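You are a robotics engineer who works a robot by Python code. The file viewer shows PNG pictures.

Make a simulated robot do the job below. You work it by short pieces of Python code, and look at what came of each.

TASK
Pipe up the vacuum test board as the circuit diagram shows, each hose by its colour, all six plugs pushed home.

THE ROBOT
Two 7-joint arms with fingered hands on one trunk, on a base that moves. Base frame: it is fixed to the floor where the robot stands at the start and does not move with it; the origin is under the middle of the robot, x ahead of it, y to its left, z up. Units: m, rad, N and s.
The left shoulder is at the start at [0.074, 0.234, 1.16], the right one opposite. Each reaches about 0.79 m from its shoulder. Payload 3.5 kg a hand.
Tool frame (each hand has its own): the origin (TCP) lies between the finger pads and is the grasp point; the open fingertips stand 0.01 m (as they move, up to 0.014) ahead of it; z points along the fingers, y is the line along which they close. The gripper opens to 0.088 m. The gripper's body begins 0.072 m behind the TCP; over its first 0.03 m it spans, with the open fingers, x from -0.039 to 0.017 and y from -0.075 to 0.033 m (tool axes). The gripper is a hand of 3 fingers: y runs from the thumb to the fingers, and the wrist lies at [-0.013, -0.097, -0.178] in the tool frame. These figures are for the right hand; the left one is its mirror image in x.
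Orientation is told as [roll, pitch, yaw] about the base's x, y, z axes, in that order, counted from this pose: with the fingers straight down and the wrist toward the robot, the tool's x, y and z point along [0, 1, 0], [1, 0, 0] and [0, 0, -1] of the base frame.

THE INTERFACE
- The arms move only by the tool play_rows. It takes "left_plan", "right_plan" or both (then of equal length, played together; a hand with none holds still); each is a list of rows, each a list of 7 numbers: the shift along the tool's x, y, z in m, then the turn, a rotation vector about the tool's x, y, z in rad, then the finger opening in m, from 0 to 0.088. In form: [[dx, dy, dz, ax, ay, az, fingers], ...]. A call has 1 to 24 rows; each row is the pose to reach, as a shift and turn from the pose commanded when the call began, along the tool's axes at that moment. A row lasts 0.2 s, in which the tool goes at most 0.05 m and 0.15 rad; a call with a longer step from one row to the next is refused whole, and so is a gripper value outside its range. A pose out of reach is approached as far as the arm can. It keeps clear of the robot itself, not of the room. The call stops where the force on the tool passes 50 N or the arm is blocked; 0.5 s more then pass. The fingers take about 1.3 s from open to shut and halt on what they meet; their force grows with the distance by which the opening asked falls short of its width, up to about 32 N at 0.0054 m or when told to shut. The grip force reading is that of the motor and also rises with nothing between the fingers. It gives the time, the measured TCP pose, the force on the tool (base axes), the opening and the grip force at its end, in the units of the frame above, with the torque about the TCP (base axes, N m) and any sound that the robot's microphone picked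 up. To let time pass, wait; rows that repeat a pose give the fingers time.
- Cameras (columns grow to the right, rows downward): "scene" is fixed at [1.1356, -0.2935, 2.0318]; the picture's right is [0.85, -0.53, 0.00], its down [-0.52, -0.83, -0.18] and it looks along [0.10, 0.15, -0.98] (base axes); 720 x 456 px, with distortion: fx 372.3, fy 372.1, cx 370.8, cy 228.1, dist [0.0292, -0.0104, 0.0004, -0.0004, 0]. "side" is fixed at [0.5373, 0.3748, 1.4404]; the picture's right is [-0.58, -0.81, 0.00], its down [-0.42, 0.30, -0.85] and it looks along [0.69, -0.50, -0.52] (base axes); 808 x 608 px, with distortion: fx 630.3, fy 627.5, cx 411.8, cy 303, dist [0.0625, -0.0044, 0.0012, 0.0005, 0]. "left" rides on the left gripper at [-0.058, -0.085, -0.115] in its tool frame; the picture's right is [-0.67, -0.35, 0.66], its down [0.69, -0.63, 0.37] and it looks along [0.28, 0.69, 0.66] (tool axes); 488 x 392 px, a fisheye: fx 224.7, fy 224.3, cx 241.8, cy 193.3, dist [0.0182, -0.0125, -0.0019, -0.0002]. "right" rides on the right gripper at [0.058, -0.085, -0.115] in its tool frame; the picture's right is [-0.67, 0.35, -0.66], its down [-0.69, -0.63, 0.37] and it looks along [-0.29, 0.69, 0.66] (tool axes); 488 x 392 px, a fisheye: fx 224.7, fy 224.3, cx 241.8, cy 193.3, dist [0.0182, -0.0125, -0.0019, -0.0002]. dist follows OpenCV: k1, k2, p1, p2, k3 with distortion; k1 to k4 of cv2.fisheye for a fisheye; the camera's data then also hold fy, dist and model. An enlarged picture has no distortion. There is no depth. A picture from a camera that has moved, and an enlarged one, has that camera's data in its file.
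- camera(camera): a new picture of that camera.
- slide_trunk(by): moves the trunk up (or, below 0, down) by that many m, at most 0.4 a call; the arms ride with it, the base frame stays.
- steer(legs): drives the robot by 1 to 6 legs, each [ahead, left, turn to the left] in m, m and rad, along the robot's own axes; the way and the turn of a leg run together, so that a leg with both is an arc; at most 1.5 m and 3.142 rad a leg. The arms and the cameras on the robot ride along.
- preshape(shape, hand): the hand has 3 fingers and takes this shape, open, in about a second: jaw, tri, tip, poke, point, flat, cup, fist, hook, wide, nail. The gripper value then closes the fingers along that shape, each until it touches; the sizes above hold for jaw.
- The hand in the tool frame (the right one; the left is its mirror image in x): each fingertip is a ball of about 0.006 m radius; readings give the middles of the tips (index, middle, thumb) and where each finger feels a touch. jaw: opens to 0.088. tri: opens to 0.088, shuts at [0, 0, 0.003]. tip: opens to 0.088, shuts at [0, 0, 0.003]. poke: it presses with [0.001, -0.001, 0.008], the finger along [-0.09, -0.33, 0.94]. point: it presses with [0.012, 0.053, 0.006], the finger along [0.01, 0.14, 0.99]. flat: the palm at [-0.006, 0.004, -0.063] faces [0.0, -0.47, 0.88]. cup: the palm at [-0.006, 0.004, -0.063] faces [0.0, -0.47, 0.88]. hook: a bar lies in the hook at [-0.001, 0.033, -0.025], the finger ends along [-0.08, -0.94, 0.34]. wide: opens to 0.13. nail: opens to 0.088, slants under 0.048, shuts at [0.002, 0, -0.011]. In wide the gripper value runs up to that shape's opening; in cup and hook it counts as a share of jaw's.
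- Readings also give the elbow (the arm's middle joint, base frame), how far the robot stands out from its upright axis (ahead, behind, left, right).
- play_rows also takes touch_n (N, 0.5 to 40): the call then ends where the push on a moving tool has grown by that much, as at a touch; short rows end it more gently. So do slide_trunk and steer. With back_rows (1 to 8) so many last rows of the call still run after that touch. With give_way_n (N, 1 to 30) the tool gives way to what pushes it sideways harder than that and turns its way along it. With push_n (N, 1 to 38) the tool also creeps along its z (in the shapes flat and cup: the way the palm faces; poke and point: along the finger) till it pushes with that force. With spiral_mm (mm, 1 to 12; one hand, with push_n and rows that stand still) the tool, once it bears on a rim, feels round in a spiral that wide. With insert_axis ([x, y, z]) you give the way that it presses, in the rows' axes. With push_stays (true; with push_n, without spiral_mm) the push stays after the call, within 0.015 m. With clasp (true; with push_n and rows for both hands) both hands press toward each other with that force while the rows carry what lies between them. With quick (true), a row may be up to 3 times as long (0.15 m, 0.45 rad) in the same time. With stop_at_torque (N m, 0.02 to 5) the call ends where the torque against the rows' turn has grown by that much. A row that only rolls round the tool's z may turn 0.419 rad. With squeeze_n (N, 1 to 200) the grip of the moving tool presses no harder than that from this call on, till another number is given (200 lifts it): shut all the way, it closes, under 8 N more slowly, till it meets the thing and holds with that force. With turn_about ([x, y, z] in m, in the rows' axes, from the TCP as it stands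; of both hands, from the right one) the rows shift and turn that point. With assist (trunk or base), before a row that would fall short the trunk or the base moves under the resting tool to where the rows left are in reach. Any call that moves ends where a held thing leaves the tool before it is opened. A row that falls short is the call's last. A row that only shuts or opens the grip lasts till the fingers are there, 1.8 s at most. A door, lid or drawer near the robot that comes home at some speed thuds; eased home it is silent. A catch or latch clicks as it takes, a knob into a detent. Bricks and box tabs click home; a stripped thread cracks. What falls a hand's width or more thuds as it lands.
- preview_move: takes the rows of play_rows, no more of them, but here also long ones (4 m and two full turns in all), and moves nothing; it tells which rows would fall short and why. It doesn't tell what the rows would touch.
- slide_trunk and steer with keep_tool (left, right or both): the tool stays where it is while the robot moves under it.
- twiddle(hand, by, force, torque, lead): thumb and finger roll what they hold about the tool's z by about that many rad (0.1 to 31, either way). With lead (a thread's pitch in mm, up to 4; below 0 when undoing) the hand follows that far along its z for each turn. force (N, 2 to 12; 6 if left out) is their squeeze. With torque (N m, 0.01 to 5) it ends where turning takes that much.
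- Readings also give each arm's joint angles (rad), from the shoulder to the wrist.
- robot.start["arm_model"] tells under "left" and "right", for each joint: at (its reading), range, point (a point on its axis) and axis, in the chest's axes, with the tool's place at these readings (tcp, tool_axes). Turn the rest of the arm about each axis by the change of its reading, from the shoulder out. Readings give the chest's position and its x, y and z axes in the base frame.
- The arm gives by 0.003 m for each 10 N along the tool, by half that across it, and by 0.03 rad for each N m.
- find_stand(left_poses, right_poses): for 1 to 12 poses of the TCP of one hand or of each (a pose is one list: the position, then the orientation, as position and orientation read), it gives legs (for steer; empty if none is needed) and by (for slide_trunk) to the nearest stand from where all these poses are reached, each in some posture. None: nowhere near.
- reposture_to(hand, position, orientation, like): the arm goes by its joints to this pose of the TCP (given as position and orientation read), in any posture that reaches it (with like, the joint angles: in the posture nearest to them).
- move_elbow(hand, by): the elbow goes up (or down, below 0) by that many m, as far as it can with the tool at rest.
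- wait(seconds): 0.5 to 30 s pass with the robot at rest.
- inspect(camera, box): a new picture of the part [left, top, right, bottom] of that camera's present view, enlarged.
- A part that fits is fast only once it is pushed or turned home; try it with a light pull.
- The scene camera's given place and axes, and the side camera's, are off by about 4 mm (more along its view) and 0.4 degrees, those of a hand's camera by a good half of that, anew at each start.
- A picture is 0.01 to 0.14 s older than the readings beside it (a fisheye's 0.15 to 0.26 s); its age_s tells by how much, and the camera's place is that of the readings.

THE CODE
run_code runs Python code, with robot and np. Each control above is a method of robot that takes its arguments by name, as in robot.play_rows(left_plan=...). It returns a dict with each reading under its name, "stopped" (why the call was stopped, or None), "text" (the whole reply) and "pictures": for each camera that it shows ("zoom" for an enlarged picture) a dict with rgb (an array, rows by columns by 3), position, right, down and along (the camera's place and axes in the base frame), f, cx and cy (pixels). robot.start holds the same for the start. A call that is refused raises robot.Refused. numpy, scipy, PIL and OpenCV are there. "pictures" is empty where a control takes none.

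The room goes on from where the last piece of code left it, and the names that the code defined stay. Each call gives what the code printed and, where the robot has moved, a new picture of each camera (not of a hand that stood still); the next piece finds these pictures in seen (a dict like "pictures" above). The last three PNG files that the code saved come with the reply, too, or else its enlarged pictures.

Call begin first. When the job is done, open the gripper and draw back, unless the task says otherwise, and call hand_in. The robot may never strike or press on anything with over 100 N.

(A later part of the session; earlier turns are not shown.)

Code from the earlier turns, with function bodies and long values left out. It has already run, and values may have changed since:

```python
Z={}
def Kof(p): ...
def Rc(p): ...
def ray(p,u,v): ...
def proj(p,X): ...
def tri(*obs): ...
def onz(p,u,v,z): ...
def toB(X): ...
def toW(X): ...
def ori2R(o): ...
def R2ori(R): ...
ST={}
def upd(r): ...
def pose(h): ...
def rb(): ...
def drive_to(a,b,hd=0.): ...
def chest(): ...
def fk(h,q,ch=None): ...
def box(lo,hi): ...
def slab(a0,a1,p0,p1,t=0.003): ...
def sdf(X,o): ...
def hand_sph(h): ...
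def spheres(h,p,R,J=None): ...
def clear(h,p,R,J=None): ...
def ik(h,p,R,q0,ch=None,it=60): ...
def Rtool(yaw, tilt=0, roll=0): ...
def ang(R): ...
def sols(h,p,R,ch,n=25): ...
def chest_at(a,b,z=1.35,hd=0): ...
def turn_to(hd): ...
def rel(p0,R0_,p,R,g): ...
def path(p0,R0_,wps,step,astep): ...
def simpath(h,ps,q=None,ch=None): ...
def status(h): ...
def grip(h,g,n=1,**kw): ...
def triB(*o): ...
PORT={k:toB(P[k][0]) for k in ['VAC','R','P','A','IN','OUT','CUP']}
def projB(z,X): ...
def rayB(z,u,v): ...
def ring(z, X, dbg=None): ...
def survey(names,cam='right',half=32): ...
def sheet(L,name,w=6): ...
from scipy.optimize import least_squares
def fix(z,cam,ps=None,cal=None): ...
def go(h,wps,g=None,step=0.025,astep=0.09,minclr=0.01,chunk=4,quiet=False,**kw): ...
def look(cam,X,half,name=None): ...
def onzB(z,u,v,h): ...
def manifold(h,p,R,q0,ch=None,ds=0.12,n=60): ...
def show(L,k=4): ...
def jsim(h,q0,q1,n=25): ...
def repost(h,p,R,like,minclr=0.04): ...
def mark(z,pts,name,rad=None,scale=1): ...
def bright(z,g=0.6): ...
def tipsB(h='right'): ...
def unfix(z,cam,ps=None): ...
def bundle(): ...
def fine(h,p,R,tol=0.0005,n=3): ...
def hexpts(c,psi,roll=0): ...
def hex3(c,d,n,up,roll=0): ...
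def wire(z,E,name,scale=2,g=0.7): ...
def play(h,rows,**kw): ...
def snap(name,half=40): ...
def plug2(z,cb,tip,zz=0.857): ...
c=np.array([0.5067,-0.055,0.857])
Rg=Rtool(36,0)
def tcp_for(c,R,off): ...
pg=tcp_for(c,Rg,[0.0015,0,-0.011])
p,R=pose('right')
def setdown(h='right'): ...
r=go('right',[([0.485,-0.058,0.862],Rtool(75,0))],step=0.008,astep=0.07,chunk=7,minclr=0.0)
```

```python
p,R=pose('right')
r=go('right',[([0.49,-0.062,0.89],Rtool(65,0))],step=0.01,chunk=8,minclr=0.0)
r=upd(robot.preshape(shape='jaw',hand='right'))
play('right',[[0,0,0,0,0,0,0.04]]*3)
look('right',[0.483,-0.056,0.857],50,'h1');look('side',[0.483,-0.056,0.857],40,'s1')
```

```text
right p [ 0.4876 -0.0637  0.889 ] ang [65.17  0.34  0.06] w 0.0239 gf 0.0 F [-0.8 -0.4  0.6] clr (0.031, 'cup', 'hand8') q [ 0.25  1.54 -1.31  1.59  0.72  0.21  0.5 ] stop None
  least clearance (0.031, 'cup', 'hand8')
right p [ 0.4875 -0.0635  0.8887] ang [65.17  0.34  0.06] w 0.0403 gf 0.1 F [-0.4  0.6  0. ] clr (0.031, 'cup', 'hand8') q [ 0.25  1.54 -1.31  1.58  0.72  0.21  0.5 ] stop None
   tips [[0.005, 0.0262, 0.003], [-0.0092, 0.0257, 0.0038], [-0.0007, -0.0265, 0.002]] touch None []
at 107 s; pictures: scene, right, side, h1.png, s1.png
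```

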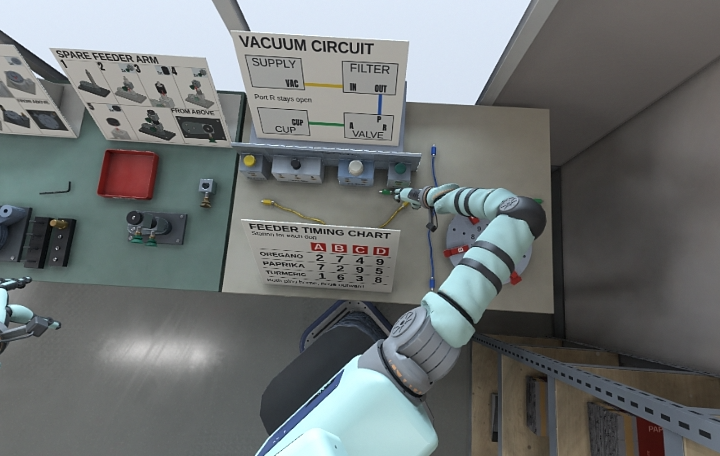

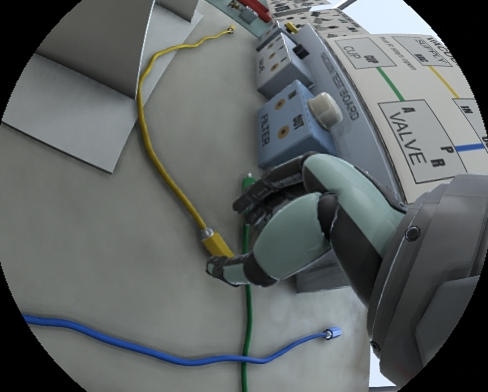

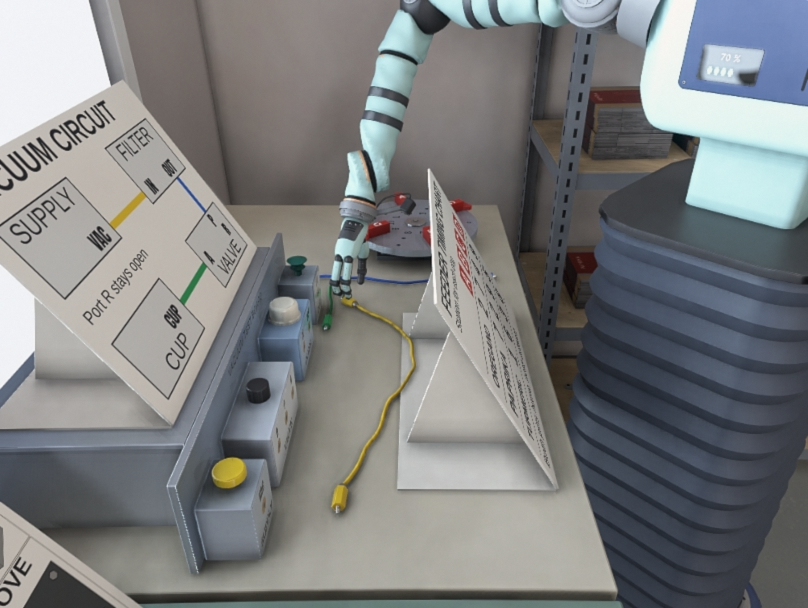

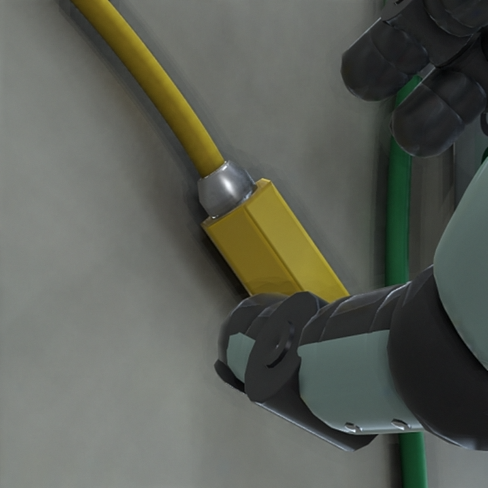

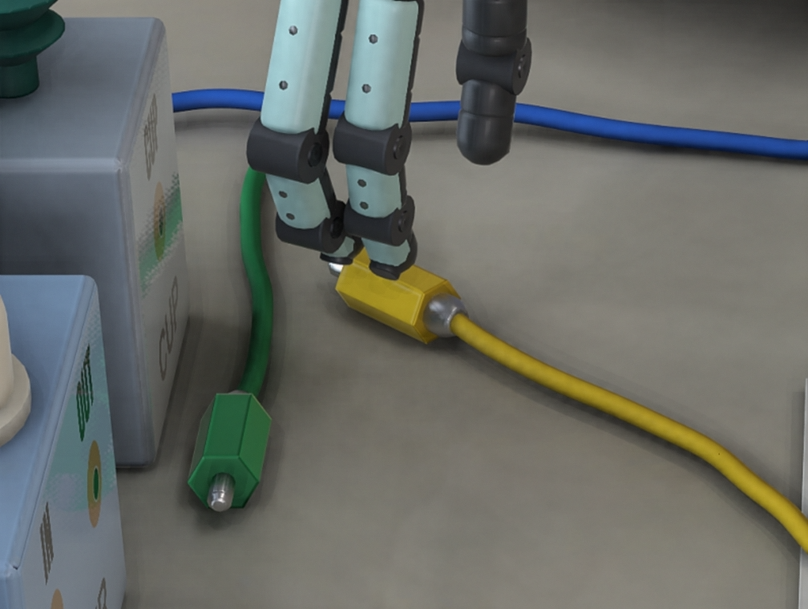

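```python
def plug3(z,bN,bF,fwd):
    # bN,bF: the two top back corners; fwd: a point further along the bN edge
    a=onzB(z,*bN,0.8639);b=onzB(z,*bF,0.8639);f=onzB(z,*fwd,0.8639);d=(f-a)/np.linalg.norm(f-a)
    c=(a+b)/2+0.0133*d;c[2]=0.857;psi=np.degrees(np.arctan2(d[1],d[0]));print(c,psi,np.linalg.norm(a-b));return c,psi
c,psi=plug3(Z['h1'],(243,206),(272,181),(303,290))
plug2(Z['s1'],(456,322),(331,265))
E=hexpts(c,psi);wire(Z['h1'],E,'m1');wire(Z['s1'],E,'m2',1)
```

```text
[ 0.4886 -0.0515  0.857 ] 50.383912957881535 0.008116369471548496
len 0.04096986349814605 c [ 0.4874 -0.0535  0.857 ] psi 50.586279164548934
at 107 s; pictures: m1.png, m2.png
```

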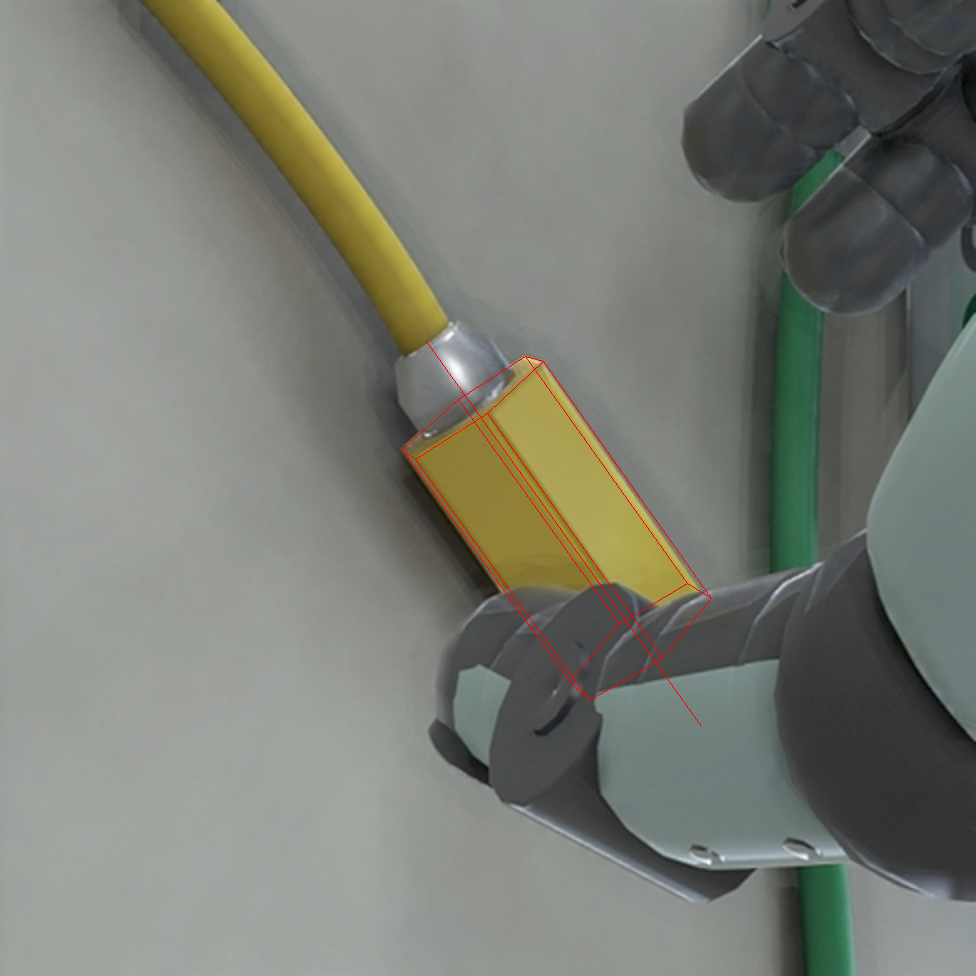

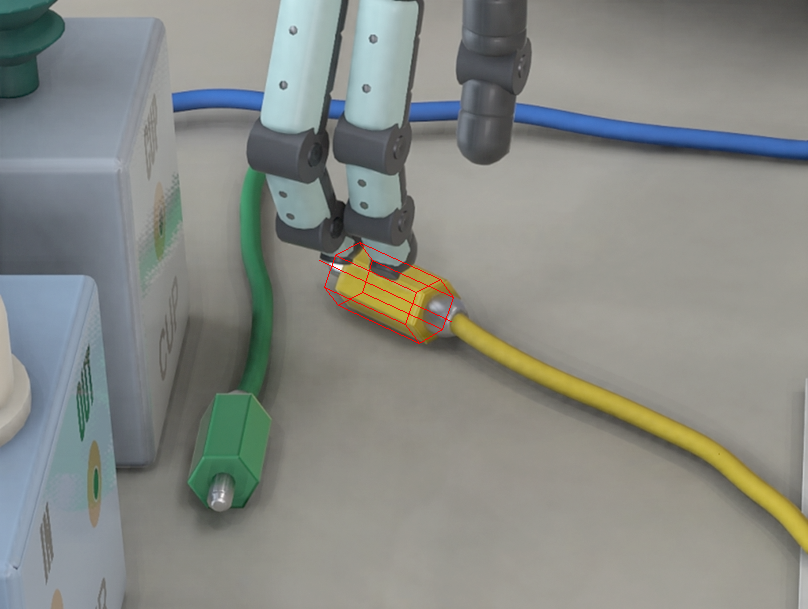

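```python
def down_on(c,Rg,gopen=0.024,xo=-0.0037,h='right',minclr=-0.003):
    pg=tcp_for(c,Rg,[xo,0,0.003])
    r=go(h,[([pg[0],pg[1],0.885],Rg),([pg[0],pg[1],0.874],Rg)],g=gopen,step=0.008,astep=0.07,chunk=8,minclr=minclr,quiet=True)
    if r is None: return
    fine(h,np.array([pg[0],pg[1],0.868]),Rg,tol=0.001,n=2)
    go(h,[([pg[0],pg[1],0.856],Rg)],step=0.0015,chunk=12,touch_n=2.5,minclr=minclr);print('aim',pg);return pg
c=np.array([0.488,-0.0523,0.857]);Rg=Rtool(50.5,-3,9)
pg=down_on(c,Rg)
r=play('right',[[0,0,0,0,0,0,0.024]]*2,push_n=4)
r=play('right',[[0,0,0,0,0,0,0.0]]*3,push_n=4,squeeze_n=8)
r=play('right',[[0,0,0,0,0,0,0.0]]*8,squeeze_n=12)
r=play('right',[[0,0,0,0,0,0,0.0]]*8,squeeze_n=12)
look('right',c,45,'h1');look('side',c,40,'s1')
```

```text
right p [ 0.4845 -0.0547  0.8677] ang [50.5  -3.21  8.94] w 0.0224 gf 0.1 F [ 0.2 -0.2  0.8] clr (0.013, 'cup', 'hand8') q [ 0.05  1.41 -0.93  1.6   0.86 -0.3   0.68] stop None
STOPPED stopped in row 5 (right hand): the force on the tool changed by as much as was asked; the commanded pose now lies on the row's line, as far along as the tool got
right p [ 0.4859 -0.0547  0.863 ] ang [50.56 -3.04  8.71] w 0.0225 gf 0.1 F [-0.1 -0.3  0.5] clr (0.013, 'cup', 'hand8') q [ 0.05  1.4  -0.93  1.59  0.85 -0.3   0.68] stop stopped in row 5 (right hand): the force on the tool changed by as much as was asked; the commanded pose now lies on the row's line, as far along as the tool got
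aim [ 0.4852 -0.055   0.8598]
right p [ 0.4862 -0.0551  0.8628] ang [50.56 -3.21  8.71] w 0.0228 gf 0.0 F [-0.4  0.3  3.6] clr (0.014, 'cup', 'hand8') q [ 0.04  1.39 -0.92  1.59  0.84 -0.3   0.68] stop None
   tips [[0.0048, 0.0172, 0.0034], [-0.0095, 0.0175, 0.0027], [0.0006, -0.0193, 0.0031]] touch [[0.0082, 0.0189, 0.0106], None, None] []
right p [ 0.4866 -0.0558  0.8624] ang [50.5  -2.81  9.22] w 0.0092 gf 7.5 F [-1.1 -0.7  2.9] clr (0.014, 'cup', 'hand8') q [ 0.06  1.4  -0.95  1.58  0.87 -0.29  0.66] stop None
   tips [[0.0053, 0.0112, 0.003], [-0.0093, 0.0106, 0.0026], [0.0005, -0.0113, 0.0035]] touch [[0.006, 0.0089, 0.0056], [-0.0095, 0.0072, 0.0047], [0.0004, -0.0074, 0.0042]] []
right p [ 0.4866 -0.0554  0.8623] ang [50.5  -2.81  9.22] w 0.0092 gf 12.3 F [0.3 0.4 3.2] clr (0.013, 'cup', 'hand8') q [ 0.06  1.4  -0.95  1.58  0.87 -0.29  0.66] stop None
   tips [[0.006, 0.0105, 0.0035], [-0.0093, 0.0106, 0.0026], [0.0005, -0.0113, 0.0035]] touch [[0.0053, 0.0075, 0.0049], [-0.0086, 0.0066, 0.0055], [0.0005, -0.0065, 0.0034]] []
right p [ 0.4866 -0.0554  0.8623] ang [50.5  -2.81  9.22] w 0.0092 gf 12.6 F [1.2 0.7 3.9] clr (0.013, 'cup', 'hand8') q [ 0.06  1.4  -0.95  1.58  0.87 -0.29  0.66] stop None
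   tips [[0.006, 0.0105, 0.0035], [-0.0093, 0.0106, 0.0026], [0.0005, -0.0113, 0.0035]] touch [[0.0063, 0.0077, 0.0038], [-0.0087, 0.0075, 0.0055], [0.0, -0.0065, 0.0037]] []
at 116 s; pictures: scene, right, side, h1.png, s1.png
```

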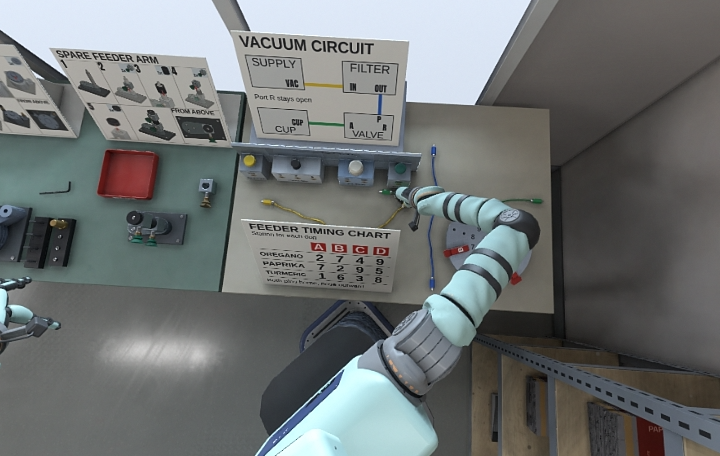

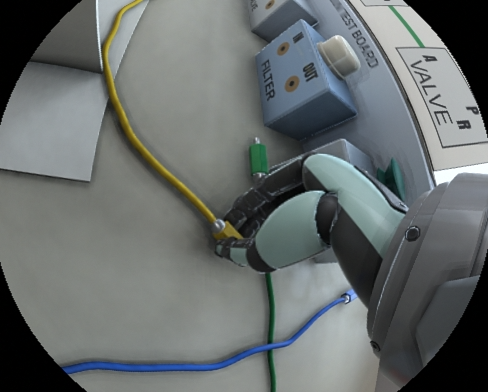

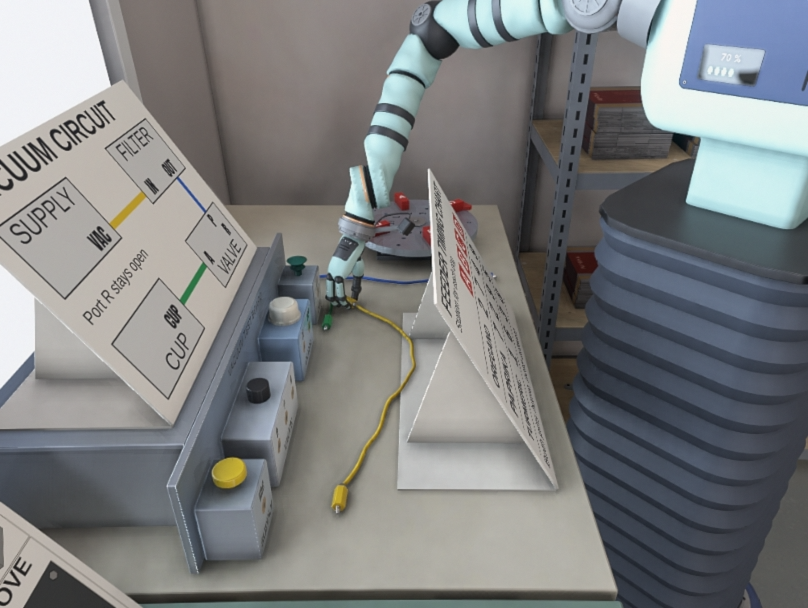

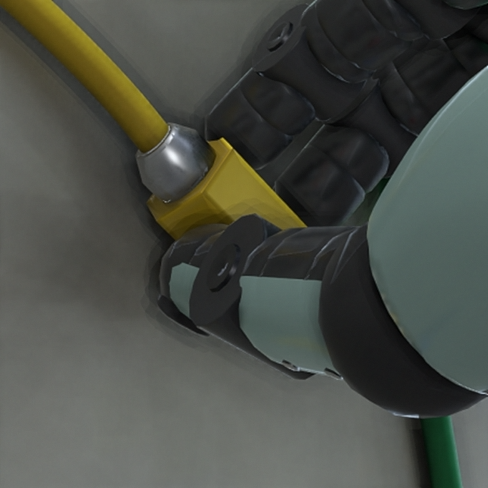

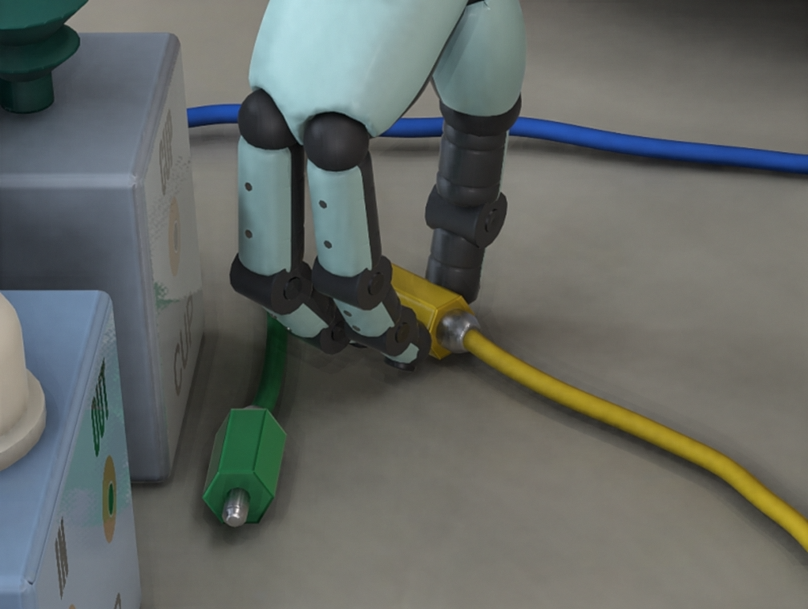

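```python
p,R=pose('right')
r=go('right',[(p+[0,0,0.015],R)],step=0.004,chunk=8,minclr=-0.005);print(ST['right_fingertips'],r and r.get('right_touch'))
for i in range(2): r=play('right',[[0,0,0,0,0,0,0.0]]*12)
look('right',pose('right')[0],45,'h1');look('side',pose('right')[0],40,'s1')
```

```text
STOPPED stopped in row 4 (right hand): the held thing left the tool; the commanded pose is now the measured one
right p [ 0.4864 -0.0555  0.8745] ang [50.62 -2.81  9.22] w 0.0001 gf 7.4 F [ 0.3  0.1 -0.2] clr (0.014, 'cup', 'hand8') q [ 0.05  1.43 -0.93  1.63  0.88 -0.3   0.68] stop stopped in row 4 (right hand): the held thing left the tool; the commanded pose is now the measured one
[[0.0052, 0.0056, 0.0041], [-0.0086, 0.0052, 0.0044], [0.0, -0.0037, 0.0023]] None
right p [ 0.4865 -0.0553  0.8745] ang [50.62 -2.81  9.22] w 0.0001 gf 12.0 F [ 0.3 -0.1 -0.8] clr (0.013, 'cup', 'hand8') q [ 0.05  1.43 -0.93  1.63  0.88 -0.3   0.68] stop None
   tips [[0.0067, 0.0032, 0.003], [-0.0088, 0.0027, 0.0032], [-0.0009, -0.0008, 0.0014]] touch None []
right p [ 0.4865 -0.0553  0.8745] ang [50.62 -2.81  9.22] w 0.0001 gf 12.2 F [ 0.2  0.2 -0.3] clr (0.013, 'cup', 'hand8') q [ 0.05  1.43 -0.93  1.63  0.88 -0.3   0.68] stop None
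   tips [[0.0067, 0.0032, 0.003], [-0.0088, 0.0027, 0.0032], [-0.0009, -0.0008, 0.0014]] touch None []
at 123 s; pictures: scene, right, side, h1.png, s1.png
```

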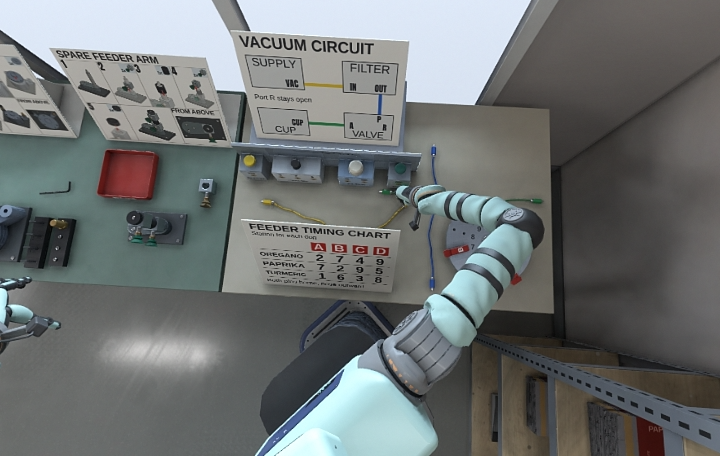

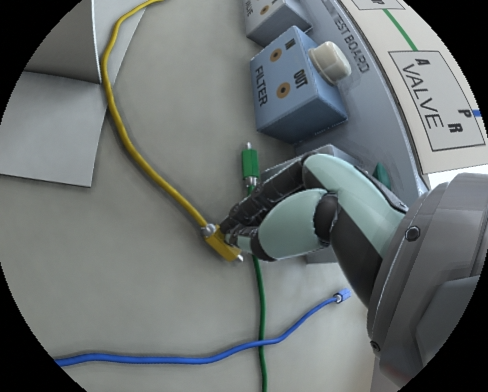

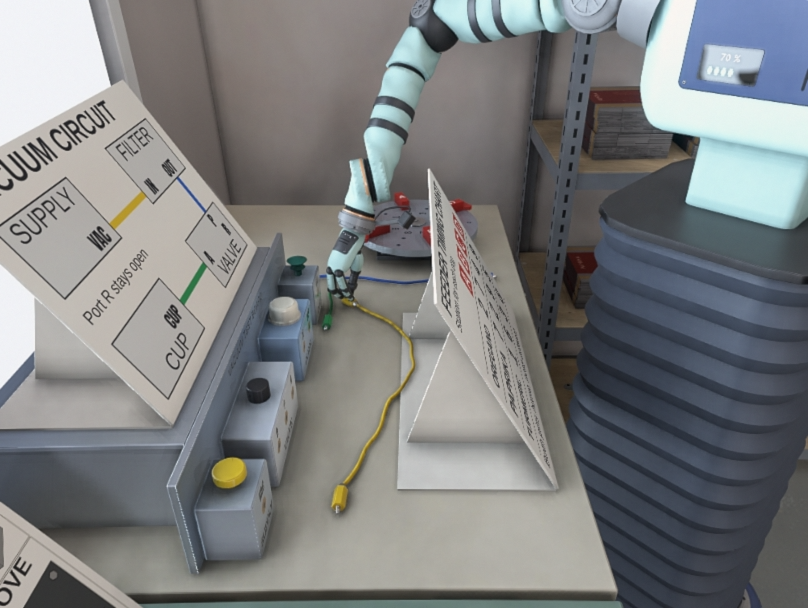

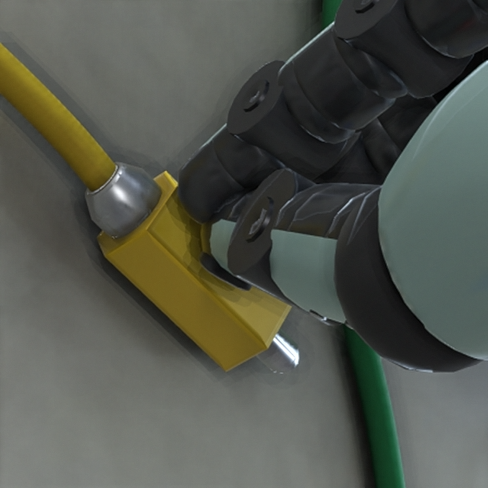

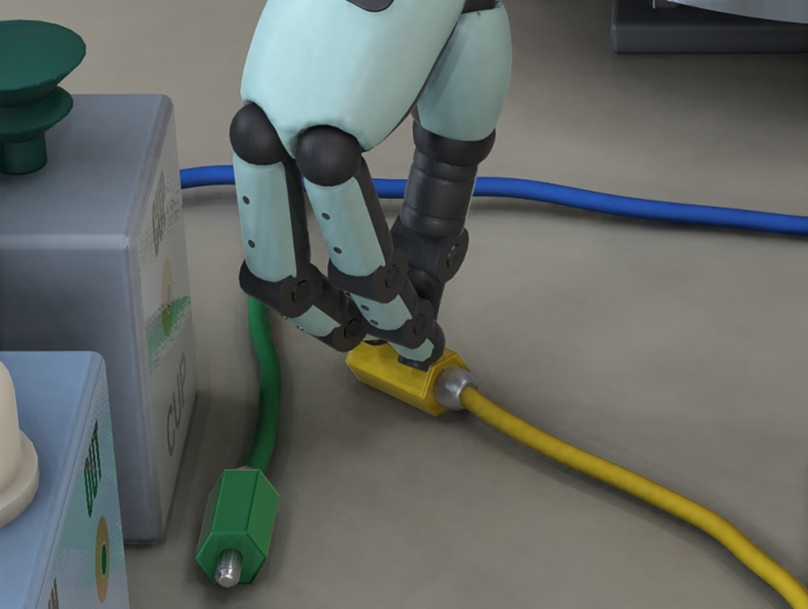

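```python
play('right',[[0,0,0,0,0,0,0.02]]*1)
r=go('right',[([0.495,-0.066,0.895],Rtool(55,0))],step=0.01,chunk=8,minclr=0.0)
r=upd(robot.preshape(shape='nail',hand='right'))
play('right',[[0,0,0,0,0,0,0.026]]*3)
look('right',[0.487,-0.054,0.857],50,'h1');look('side',[0.487,-0.054,0.857],40,'s1')
```

```text
right p [ 0.4865 -0.0553  0.8745] ang [50.62 -2.81  9.22] w 0.0188 gf 0.1 F [-0.4  0.3  0.3] clr (0.013, 'cup', 'hand8') q [ 0.05  1.43 -0.93  1.63  0.88 -0.3   0.68] stop None
   tips [[0.0044, 0.0155, 0.0021], [-0.0084, 0.0157, 0.0025], [-0.0002, -0.0161, 0.0029]] touch None []
right p [ 0.4945 -0.065   0.8951] ang [55.14 -0.23 -0.06] w 0.0188 gf 0.0 F [ 0.3  0.4 -0.9] clr (0.032, 'cup', 'hand8') q [-0.19  1.47 -0.74  1.67  0.7  -0.04  0.64] stop None
  least clearance (0.032, 'cup', 'hand8')
right p [ 0.4946 -0.0651  0.8951] ang [55.03 -0.23 -0.06] w 0.0261 gf 0.1 F [-0.1  0.3 -0.7] clr (0.032, 'cup', 'hand8') q [-0.19  1.47 -0.74  1.67  0.7  -0.04  0.64] stop None
   tips [[0.0012, 0.0191, -0.0103], [-0.0068, -0.0033, -0.0397], [0.0011, -0.0197, -0.0108]] touch None []
at 128 s; pictures: scene, right, side, h1.png, s1.png
```

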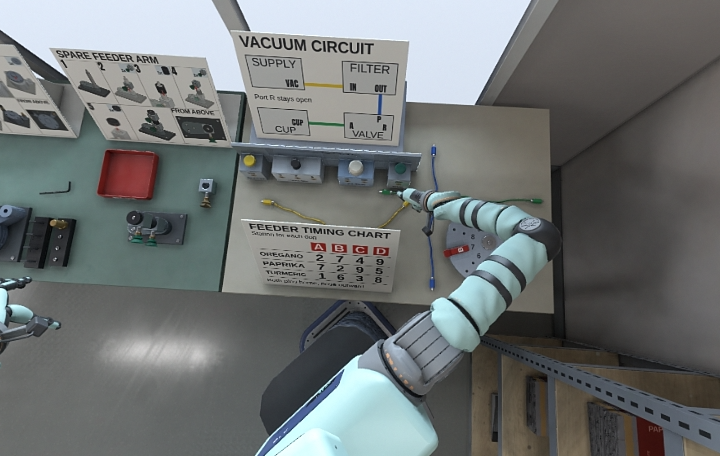

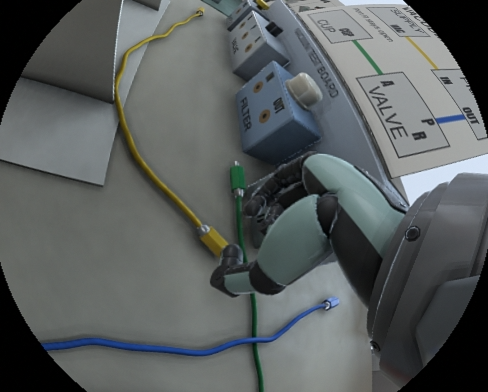

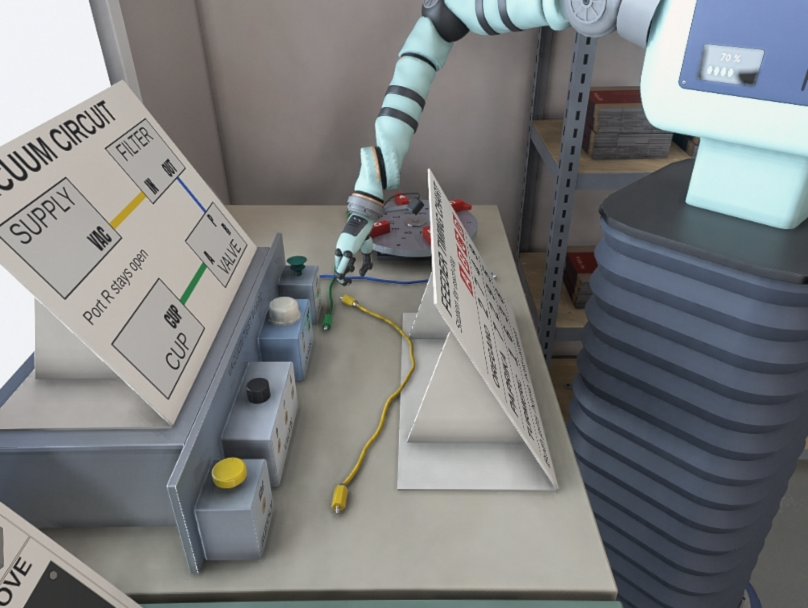

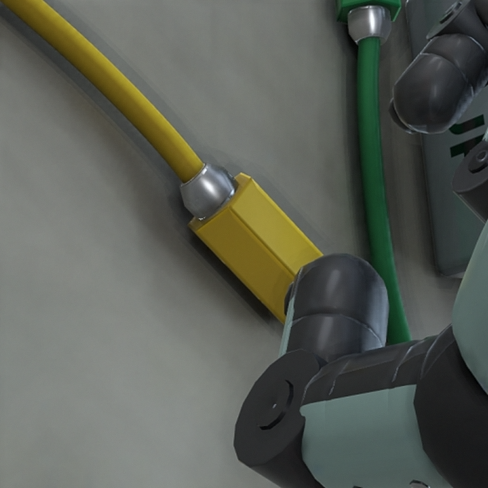

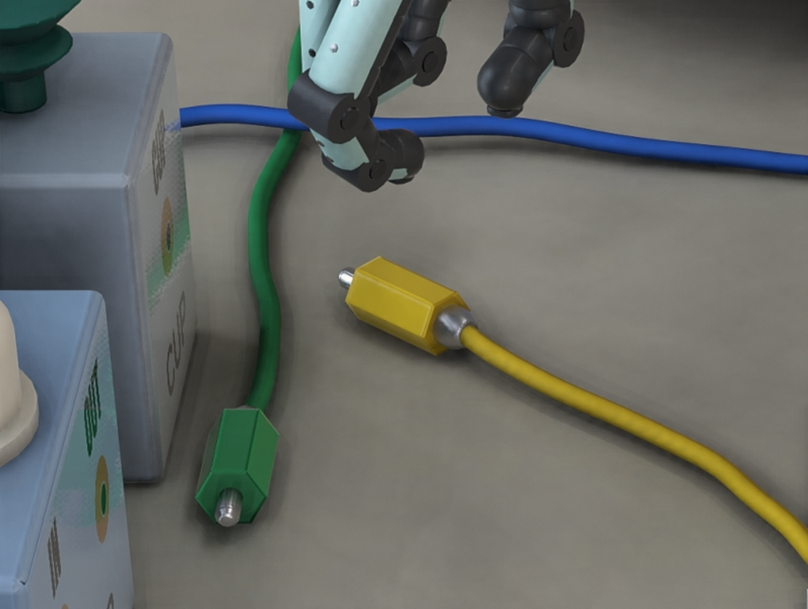

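```python
c1_,ps1=plug3(Z['h1'],(231,205),(252,178),(297,274))
c2_,ps2=plug2(Z['s1'],(467,334),(340,275))
def nail_down(c,Rg,gopen=0.024,xo=-0.0043,h='right',minclr=-0.003):
    pg=tcp_for(c,Rg,[xo if h=='right' else -xo,-0.0005,-0.011])
    r=go(h,[([pg[0],pg[1],0.875],Rg),([pg[0],pg[1],0.861],Rg)],g=gopen,step=0.008,astep=0.07,chunk=8,minclr=minclr,quiet=True)
    if r is None: return
    fine(h,np.array([pg[0],pg[1],0.856]),Rg,tol=0.001,n=2)
    go(h,[([pg[0],pg[1],0.842],Rg)],step=0.0015,chunk=12,touch_n=2.5,minclr=minclr);print('aim',pg);return pg
c=(c1_+c2_)/2;Rg=Rtool((ps1+ps2)/2,0,0)
pg=nail_down(c,Rg)
if pose('right')[0][2]<0.849:
    r=play('right',[[0,0,0,0,0,0,0.024]]*2,push_n=3)
    r=play('right',[[0,0,0,0,0,0,0.0]]*4,push_n=3,squeeze_n=5)
    p,R=pose('right')
    r=go('right',[(p+[0,0,0.014],R)],step=0.004,chunk=8,minclr=-0.005);print(ST['right_fingertips'],r and r.get('right_touch'))
    look('right',tipsB()[[0,2]].mean(0),40,'h0')
    for i in range(2): r=play('right',[[0,0,0,0,0,0,0.0]]*20)
look('right',tipsB()[[0,2]].mean(0),40,'h1');look('side',tipsB()[[0,2]].mean(0),40,'s1')
```

```text
[ 0.4908 -0.0523  0.857 ] 50.022888978872416 0.007307715701187764
len 0.04205400998771384 c [ 0.4893 -0.0539  0.857 ] psi 50.049849661556586
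right p [ 0.4863 -0.056   0.8575] ang [49.93 -0.06 -0.11] w 0.0244 gf 0.1 F [ 0.2 -0.7  0.5] clr (0.017, 'cup', 'hand8') q [-0.14  1.31 -0.73  1.54  0.69 -0.1   0.65] stop None
STOPPED stopped in row 11 (right hand): the force on the tool changed by as much as was asked; the commanded pose now lies on the row's line, as far along as the tool got
right p [ 0.4878 -0.0561  0.8454] ang [49.93 -0.06 -0.11] w 0.0249 gf 0.0 F [ 0.7 -0.4  0.2] clr (0.017, 'cup', 'hand8') q [-0.13  1.29 -0.75  1.5   0.68 -0.08  0.63] stop stopped in row 11 (right hand): the force on the tool changed by as much as was asked; the commanded pose now lies on the row's line, as far along as the tool got
aim [ 0.4869 -0.0561  0.846 ]
right p [ 0.4885 -0.0575  0.8445] ang [49.93 -0.06 -0.23] w 0.0248 gf 0.0 F [1.2 0.2 4.8] clr (0.018, 'cup', 'hand8') q [-0.12  1.28 -0.76  1.49  0.68 -0.08  0.63] stop None
   tips [[0.0018, 0.0182, -0.0109], [-0.0068, -0.0033, -0.0397], [0.0009, -0.0185, -0.0124]] touch [[0.0051, 0.0146, -0.0058], None, [-0.0008, -0.0173, -0.0047]] []
right p [ 0.4886 -0.0576  0.8441] ang [49.93 -0.06 -0.11] w 0.0132 gf 5.5 F [-0.8  0.5  2.6] clr (0.019, 'cup', 'hand8') q [-0.13  1.28 -0.75  1.49  0.68 -0.08  0.63] stop None
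   tips [[0.0029, 0.0101, -0.0107], [-0.0076, -0.0024, -0.0428], [0.0018, -0.0138, -0.0115]] touch [[0.0033, 0.0091, -0.0089], None, [0.0017, -0.0091, -0.0119]] []
right p [ 0.4902 -0.0579  0.8588] ang [49.93 -0.06 -0.11] w 0.0106 gf 4.8 F [-0.1 -0.9 -0.3] clr (0.019, 'cup', 'hand8') q [-0.16  1.32 -0.72  1.54  0.69 -0.1   0.64] stop None
  least clearance (0.019, 'cup', 'hand8')
[[0.0014, 0.0101, -0.0105], [-0.0068, -0.0016, -0.048], [0.002, -0.0132, -0.012]] [[0.0026, 0.0058, -0.0112], None, [0.0025, -0.0092, -0.0111]]
right p [ 0.4899 -0.0577  0.8589] ang [49.93 -0.06 -0.11] w 0.0106 gf 5.3 F [-0.2 -0.   0.2] clr (0.019, 'cup', 'hand8') q [-0.16  1.32 -0.72  1.54  0.69 -0.1   0.64] stop None
   tips [[0.0014, 0.0101, -0.0105], [-0.0068, -0.0016, -0.048], [0.002, -0.0132, -0.012]] touch [[0.0018, 0.006, -0.0122], None, [0.0023, -0.0084, -0.0109]] []
right p [ 0.4899 -0.0577  0.8589] ang [49.93 -0.06 -0.11] w 0.0101 gf 4.5 F [0.1 0.7 0.5] clr (0.019, 'cup', 'hand8') q [-0.16  1.32 -0.72  1.54  0.69 -0.1   0.64] stop None
   tips [[0.0035, 0.0092, -0.0107], [-0.0068, -0.0016, -0.048], [0.0013, -0.0144, -0.0108]] touch [[0.0029, 0.0059, -0.0109], None, [0.002, -0.0089, -0.01]] []
at 145 s; pictures: scene, right, side, h0.png, h1.png, s1.png
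```

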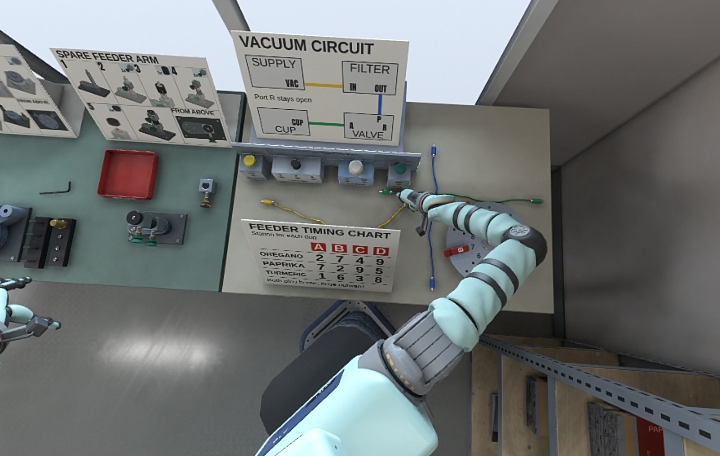

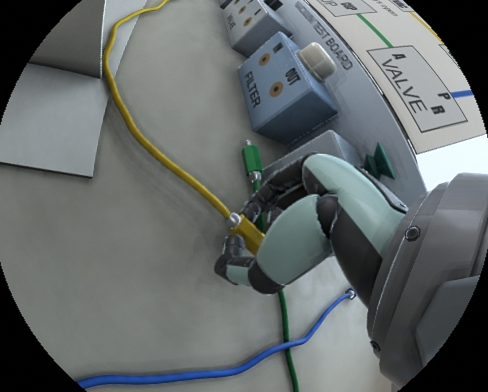

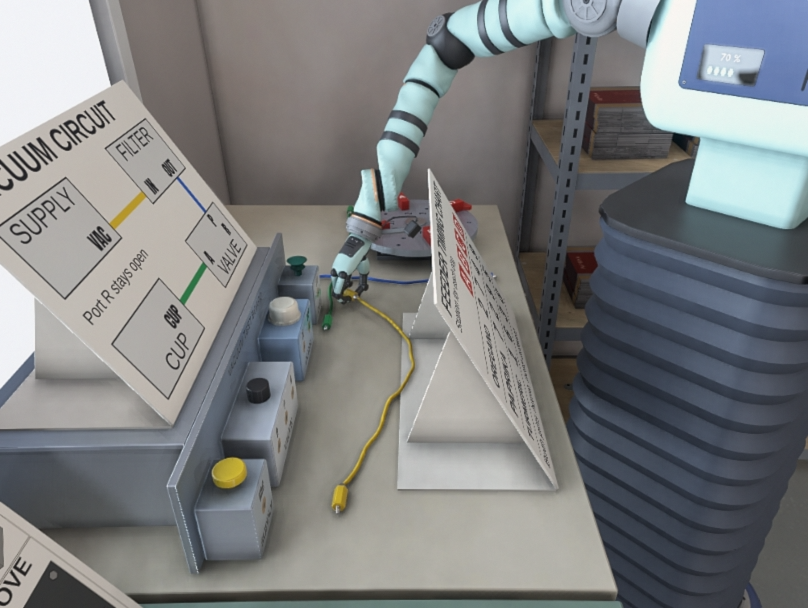

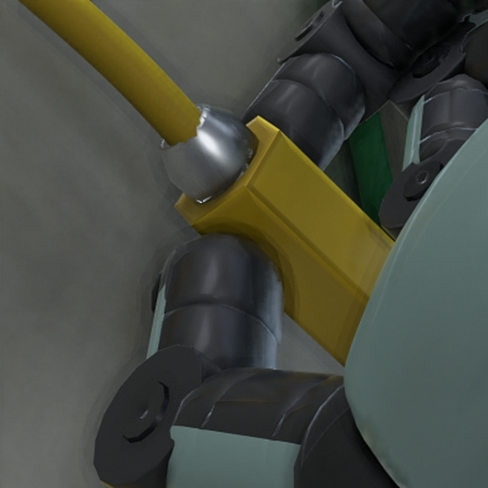

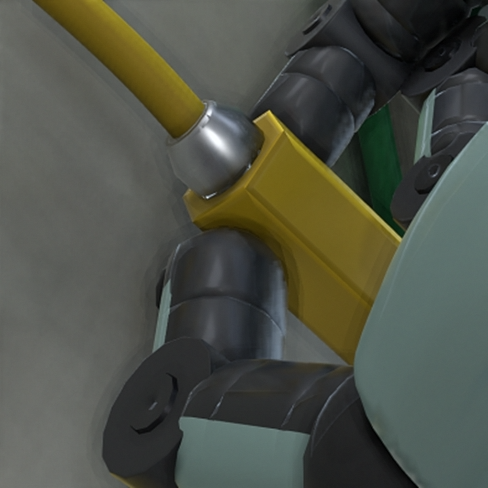

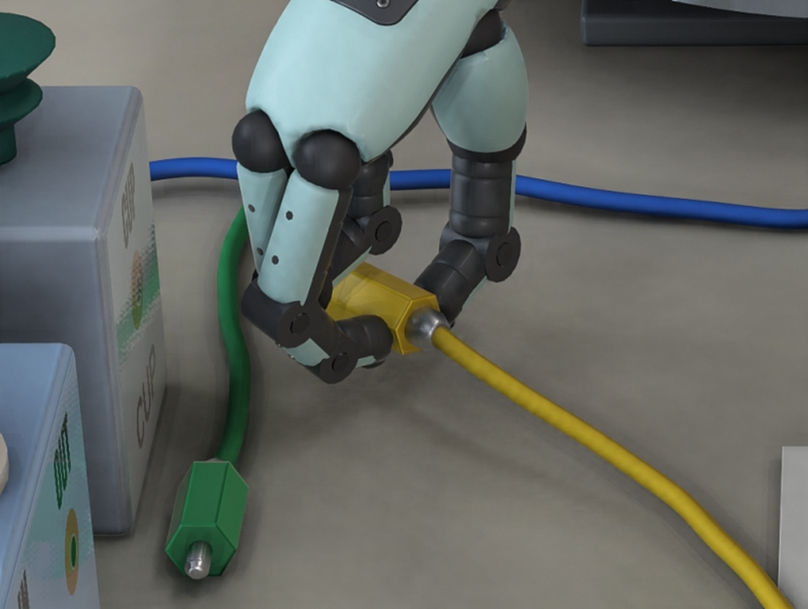

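```python
def fing(r): print('   w',ST['right_gripper_width'],'tips',ST['right_fingertips'][0],ST['right_fingertips'][2],'touch',r and r.get('right_touch'),'t',ST['time'])
r=go('right',[([0.47,-0.058,0.885],Rtool(70,0)),([0.42,-0.05,0.885],Rtool(90,0))],step=0.015,astep=0.07,chunk=10,minclr=0.003);fing(r)
if r: r=go('right',[([0.30,-0.045,0.884],Rtool(90,0)),([0.2933,-0.039,0.8833],Rtool(90,0))],step=0.02,chunk=10,minclr=0.003);fing(r)
X=tipsB()[[0,2]].mean(0)
look('right',X,45,'h1');look('side',X+[0,0.012,0],36,'s1');look('scene',X+[0,0.012,0],26,'c1')
```

```text
right p [ 0.4219 -0.0504  0.8864] ang [89.81 -0.23 -0.17] w 0.0102 gf 5.0 F [ 0.7  0.7 -1.3] clr (0.028, 'k4', 'hand3') q [ 0.73  1.4  -1.77  1.39  0.12  0.47  0.79] stop None
  least clearance (0.026, 'cup', 'hand5')
   w 0.0102 tips [0.0023, 0.0091, -0.0106] [0.0028, -0.0134, -0.011] touch [[0.0034, 0.006, -0.0119], None, [0.0021, -0.0077, -0.01]] t 147.6
right p [ 0.2921 -0.0393  0.8837] ang [90.38  0.06 -0.11] w 0.0102 gf 4.3 F [ 0.5 -0.3  0.2] clr (0.009, 'k3', 'hand4') q [ 0.99  1.14 -1.92  1.27  0.1   0.35  1.07] stop None
  least clearance (0.009, 'k3', 'hand4')
   w 0.0102 tips [0.0023, 0.0091, -0.0106] [0.0028, -0.0134, -0.011] touch [[0.0033, 0.0055, -0.0119], None, [0.0033, -0.0074, -0.0095]] t 149.6
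at 150 s; pictures: scene, right, side, h1.png, s1.png, c1.png
```

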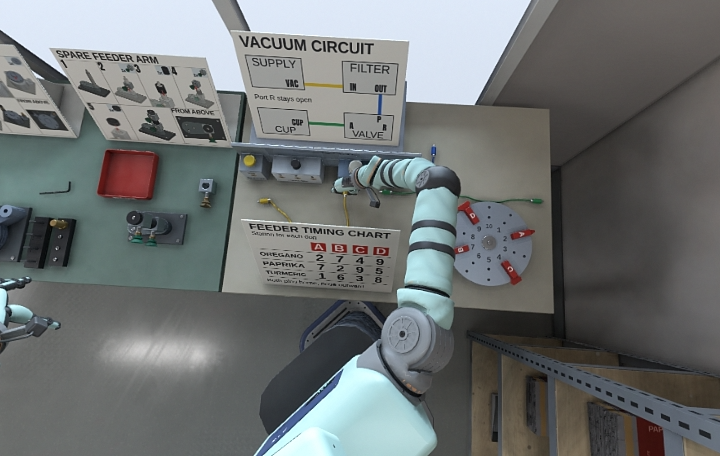

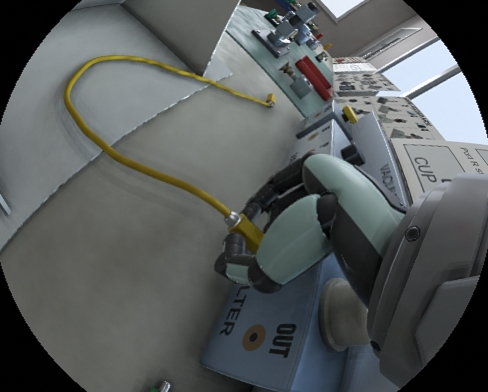

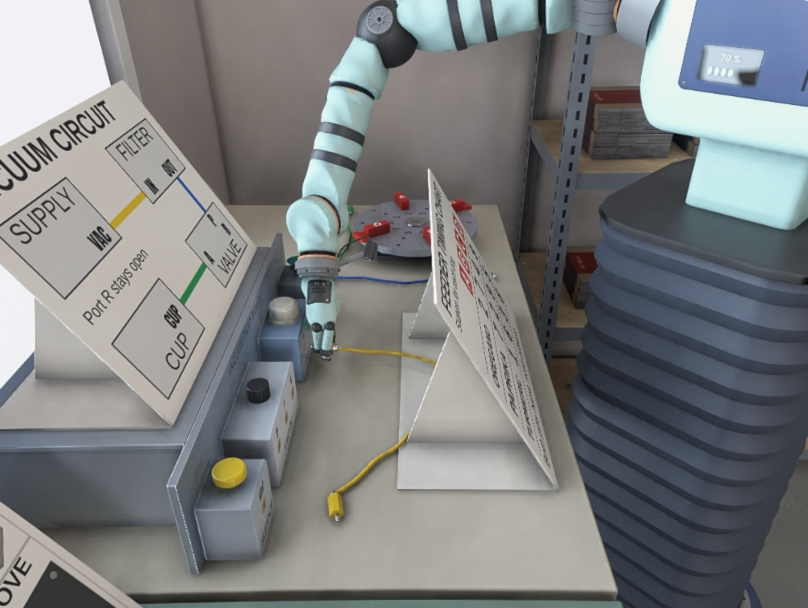

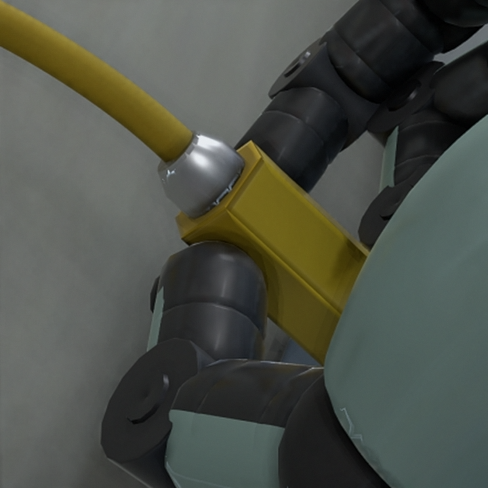

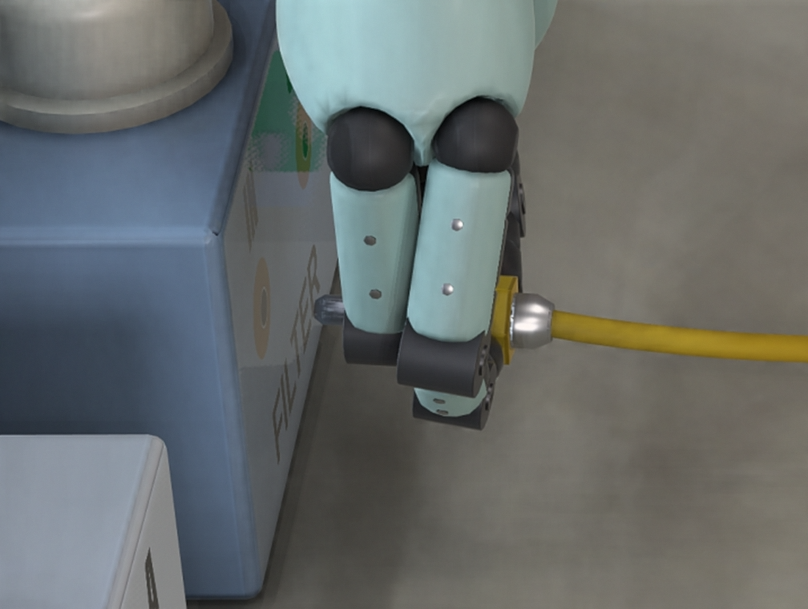

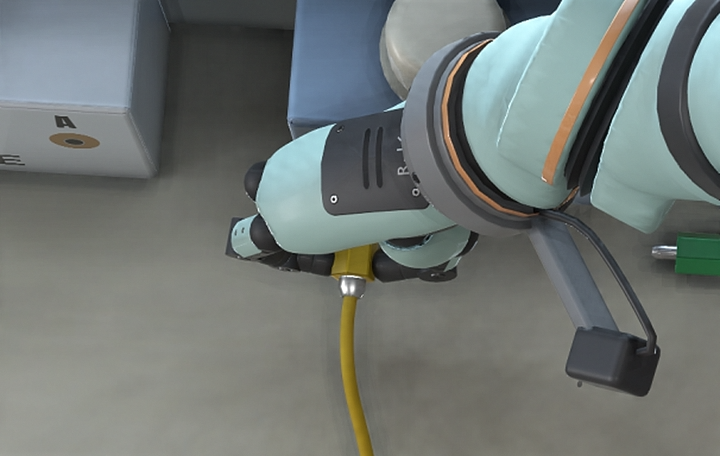

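```python
def frame(yaw,pitch):
    d=np.array([np.cos(yaw)*np.cos(pitch),np.sin(yaw)*np.cos(pitch),np.sin(pitch)]);n=np.array([-np.sin(yaw),np.cos(yaw),0]);return d,n,np.cross(d,n)
def fitplug(c0,psi0,pts,edges=(),roll0=0):
    # pts: (picture,uv,s) axis points at s along the plug; edges: (picture,uv_back,uv_further) of a long hexagon edge
    def res(x,ks):
        d,n,up=frame(x[3],x[4]);r=[]
        for z,uv,s in pts:
            o,v=rayB(z,*uv);w=x[:3]+s*d-o;r+=list((w-v*(w@v))/0.0005)
        for (z,u0,u1),k in zip(edges,ks):
            a=x[5]+k*np.pi/3;V=x[:3]-0.0133*d+0.0079*(np.cos(a)*n+np.sin(a)*up)
            o,v=rayB(z,*u0);w=V-o;r+=list((w-v*(w@v))/0.0004)
            o,v=rayB(z,*u1);m=np.cross(v,d);r.append((V-o)@m/np.linalg.norm(m)/0.0002)
        r+=[x[4]/0.3,(x[3]-np.radians(psi0))/0.3,x[5]/5]
        return np.array(r)
    best=None
    for k0 in range(6):
        for sg in(1,-1):
            s=least_squares(res,np.r_[c0,np.radians(psi0),0,0],args=([k0+sg*i for i in range(len(edges))],),x_scale=[.001]*3+[.05]*3)
            if best is None or s.cost<best.cost: best=s
    x=best.x;d,n,up=frame(x[3],x[4]);tip=x[:3]+0.022*d
    print('c',x[:3],'yaw,pitch,roll',np.round([np.degrees(x[3]),np.degrees(x[4]),(np.degrees(x[5])+30)%60-30],1),'tip',tip,'cost',round(best.cost,1))
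    return dict(c=x[:3],d=d,tip=tip,E=hex3(x[:3],d,n,up,np.degrees(x[5])),yaw=np.degrees(x[3]),pitch=np.degrees(x[4]))
h1,s1,c1=Z['h1'],Z['s1'],Z['c1']
F=fitplug([0.294,-0.035,0.895],90,[(h1,(179,148),-0.0203),(s1,(552,324),-0.0203),(c1,(350,297),-0.0203),(s1,(315,309),0.022)],[(h1,(228,209),(335,311)),(h1,(259,148),(367,250))])
print(PORT['IN'],projB(s1,PORT['IN']),ring(s1,PORT['IN']))
wire(h1,F['E'],'m1');wire(s1,F['E'],'m2',1);wire(c1,F['E'],'m3',1)
```

```text
c [ 0.2915 -0.0356  0.8958] yaw,pitch,roll [89.3  3.3 22.6] tip [ 0.2918 -0.0136  0.8971] cost 7.3
[ 0.2953 -0.0038  0.8948] [261.2882 307.8302] (array([261.4154, 307.8237]), array([ 0.2954, -0.0038,  0.8947]), (0.017752813720703125, 0.018096214294433595), 0.9984899500502004)
at 150 s; pictures: m1.png, m2.png, m3.png
```

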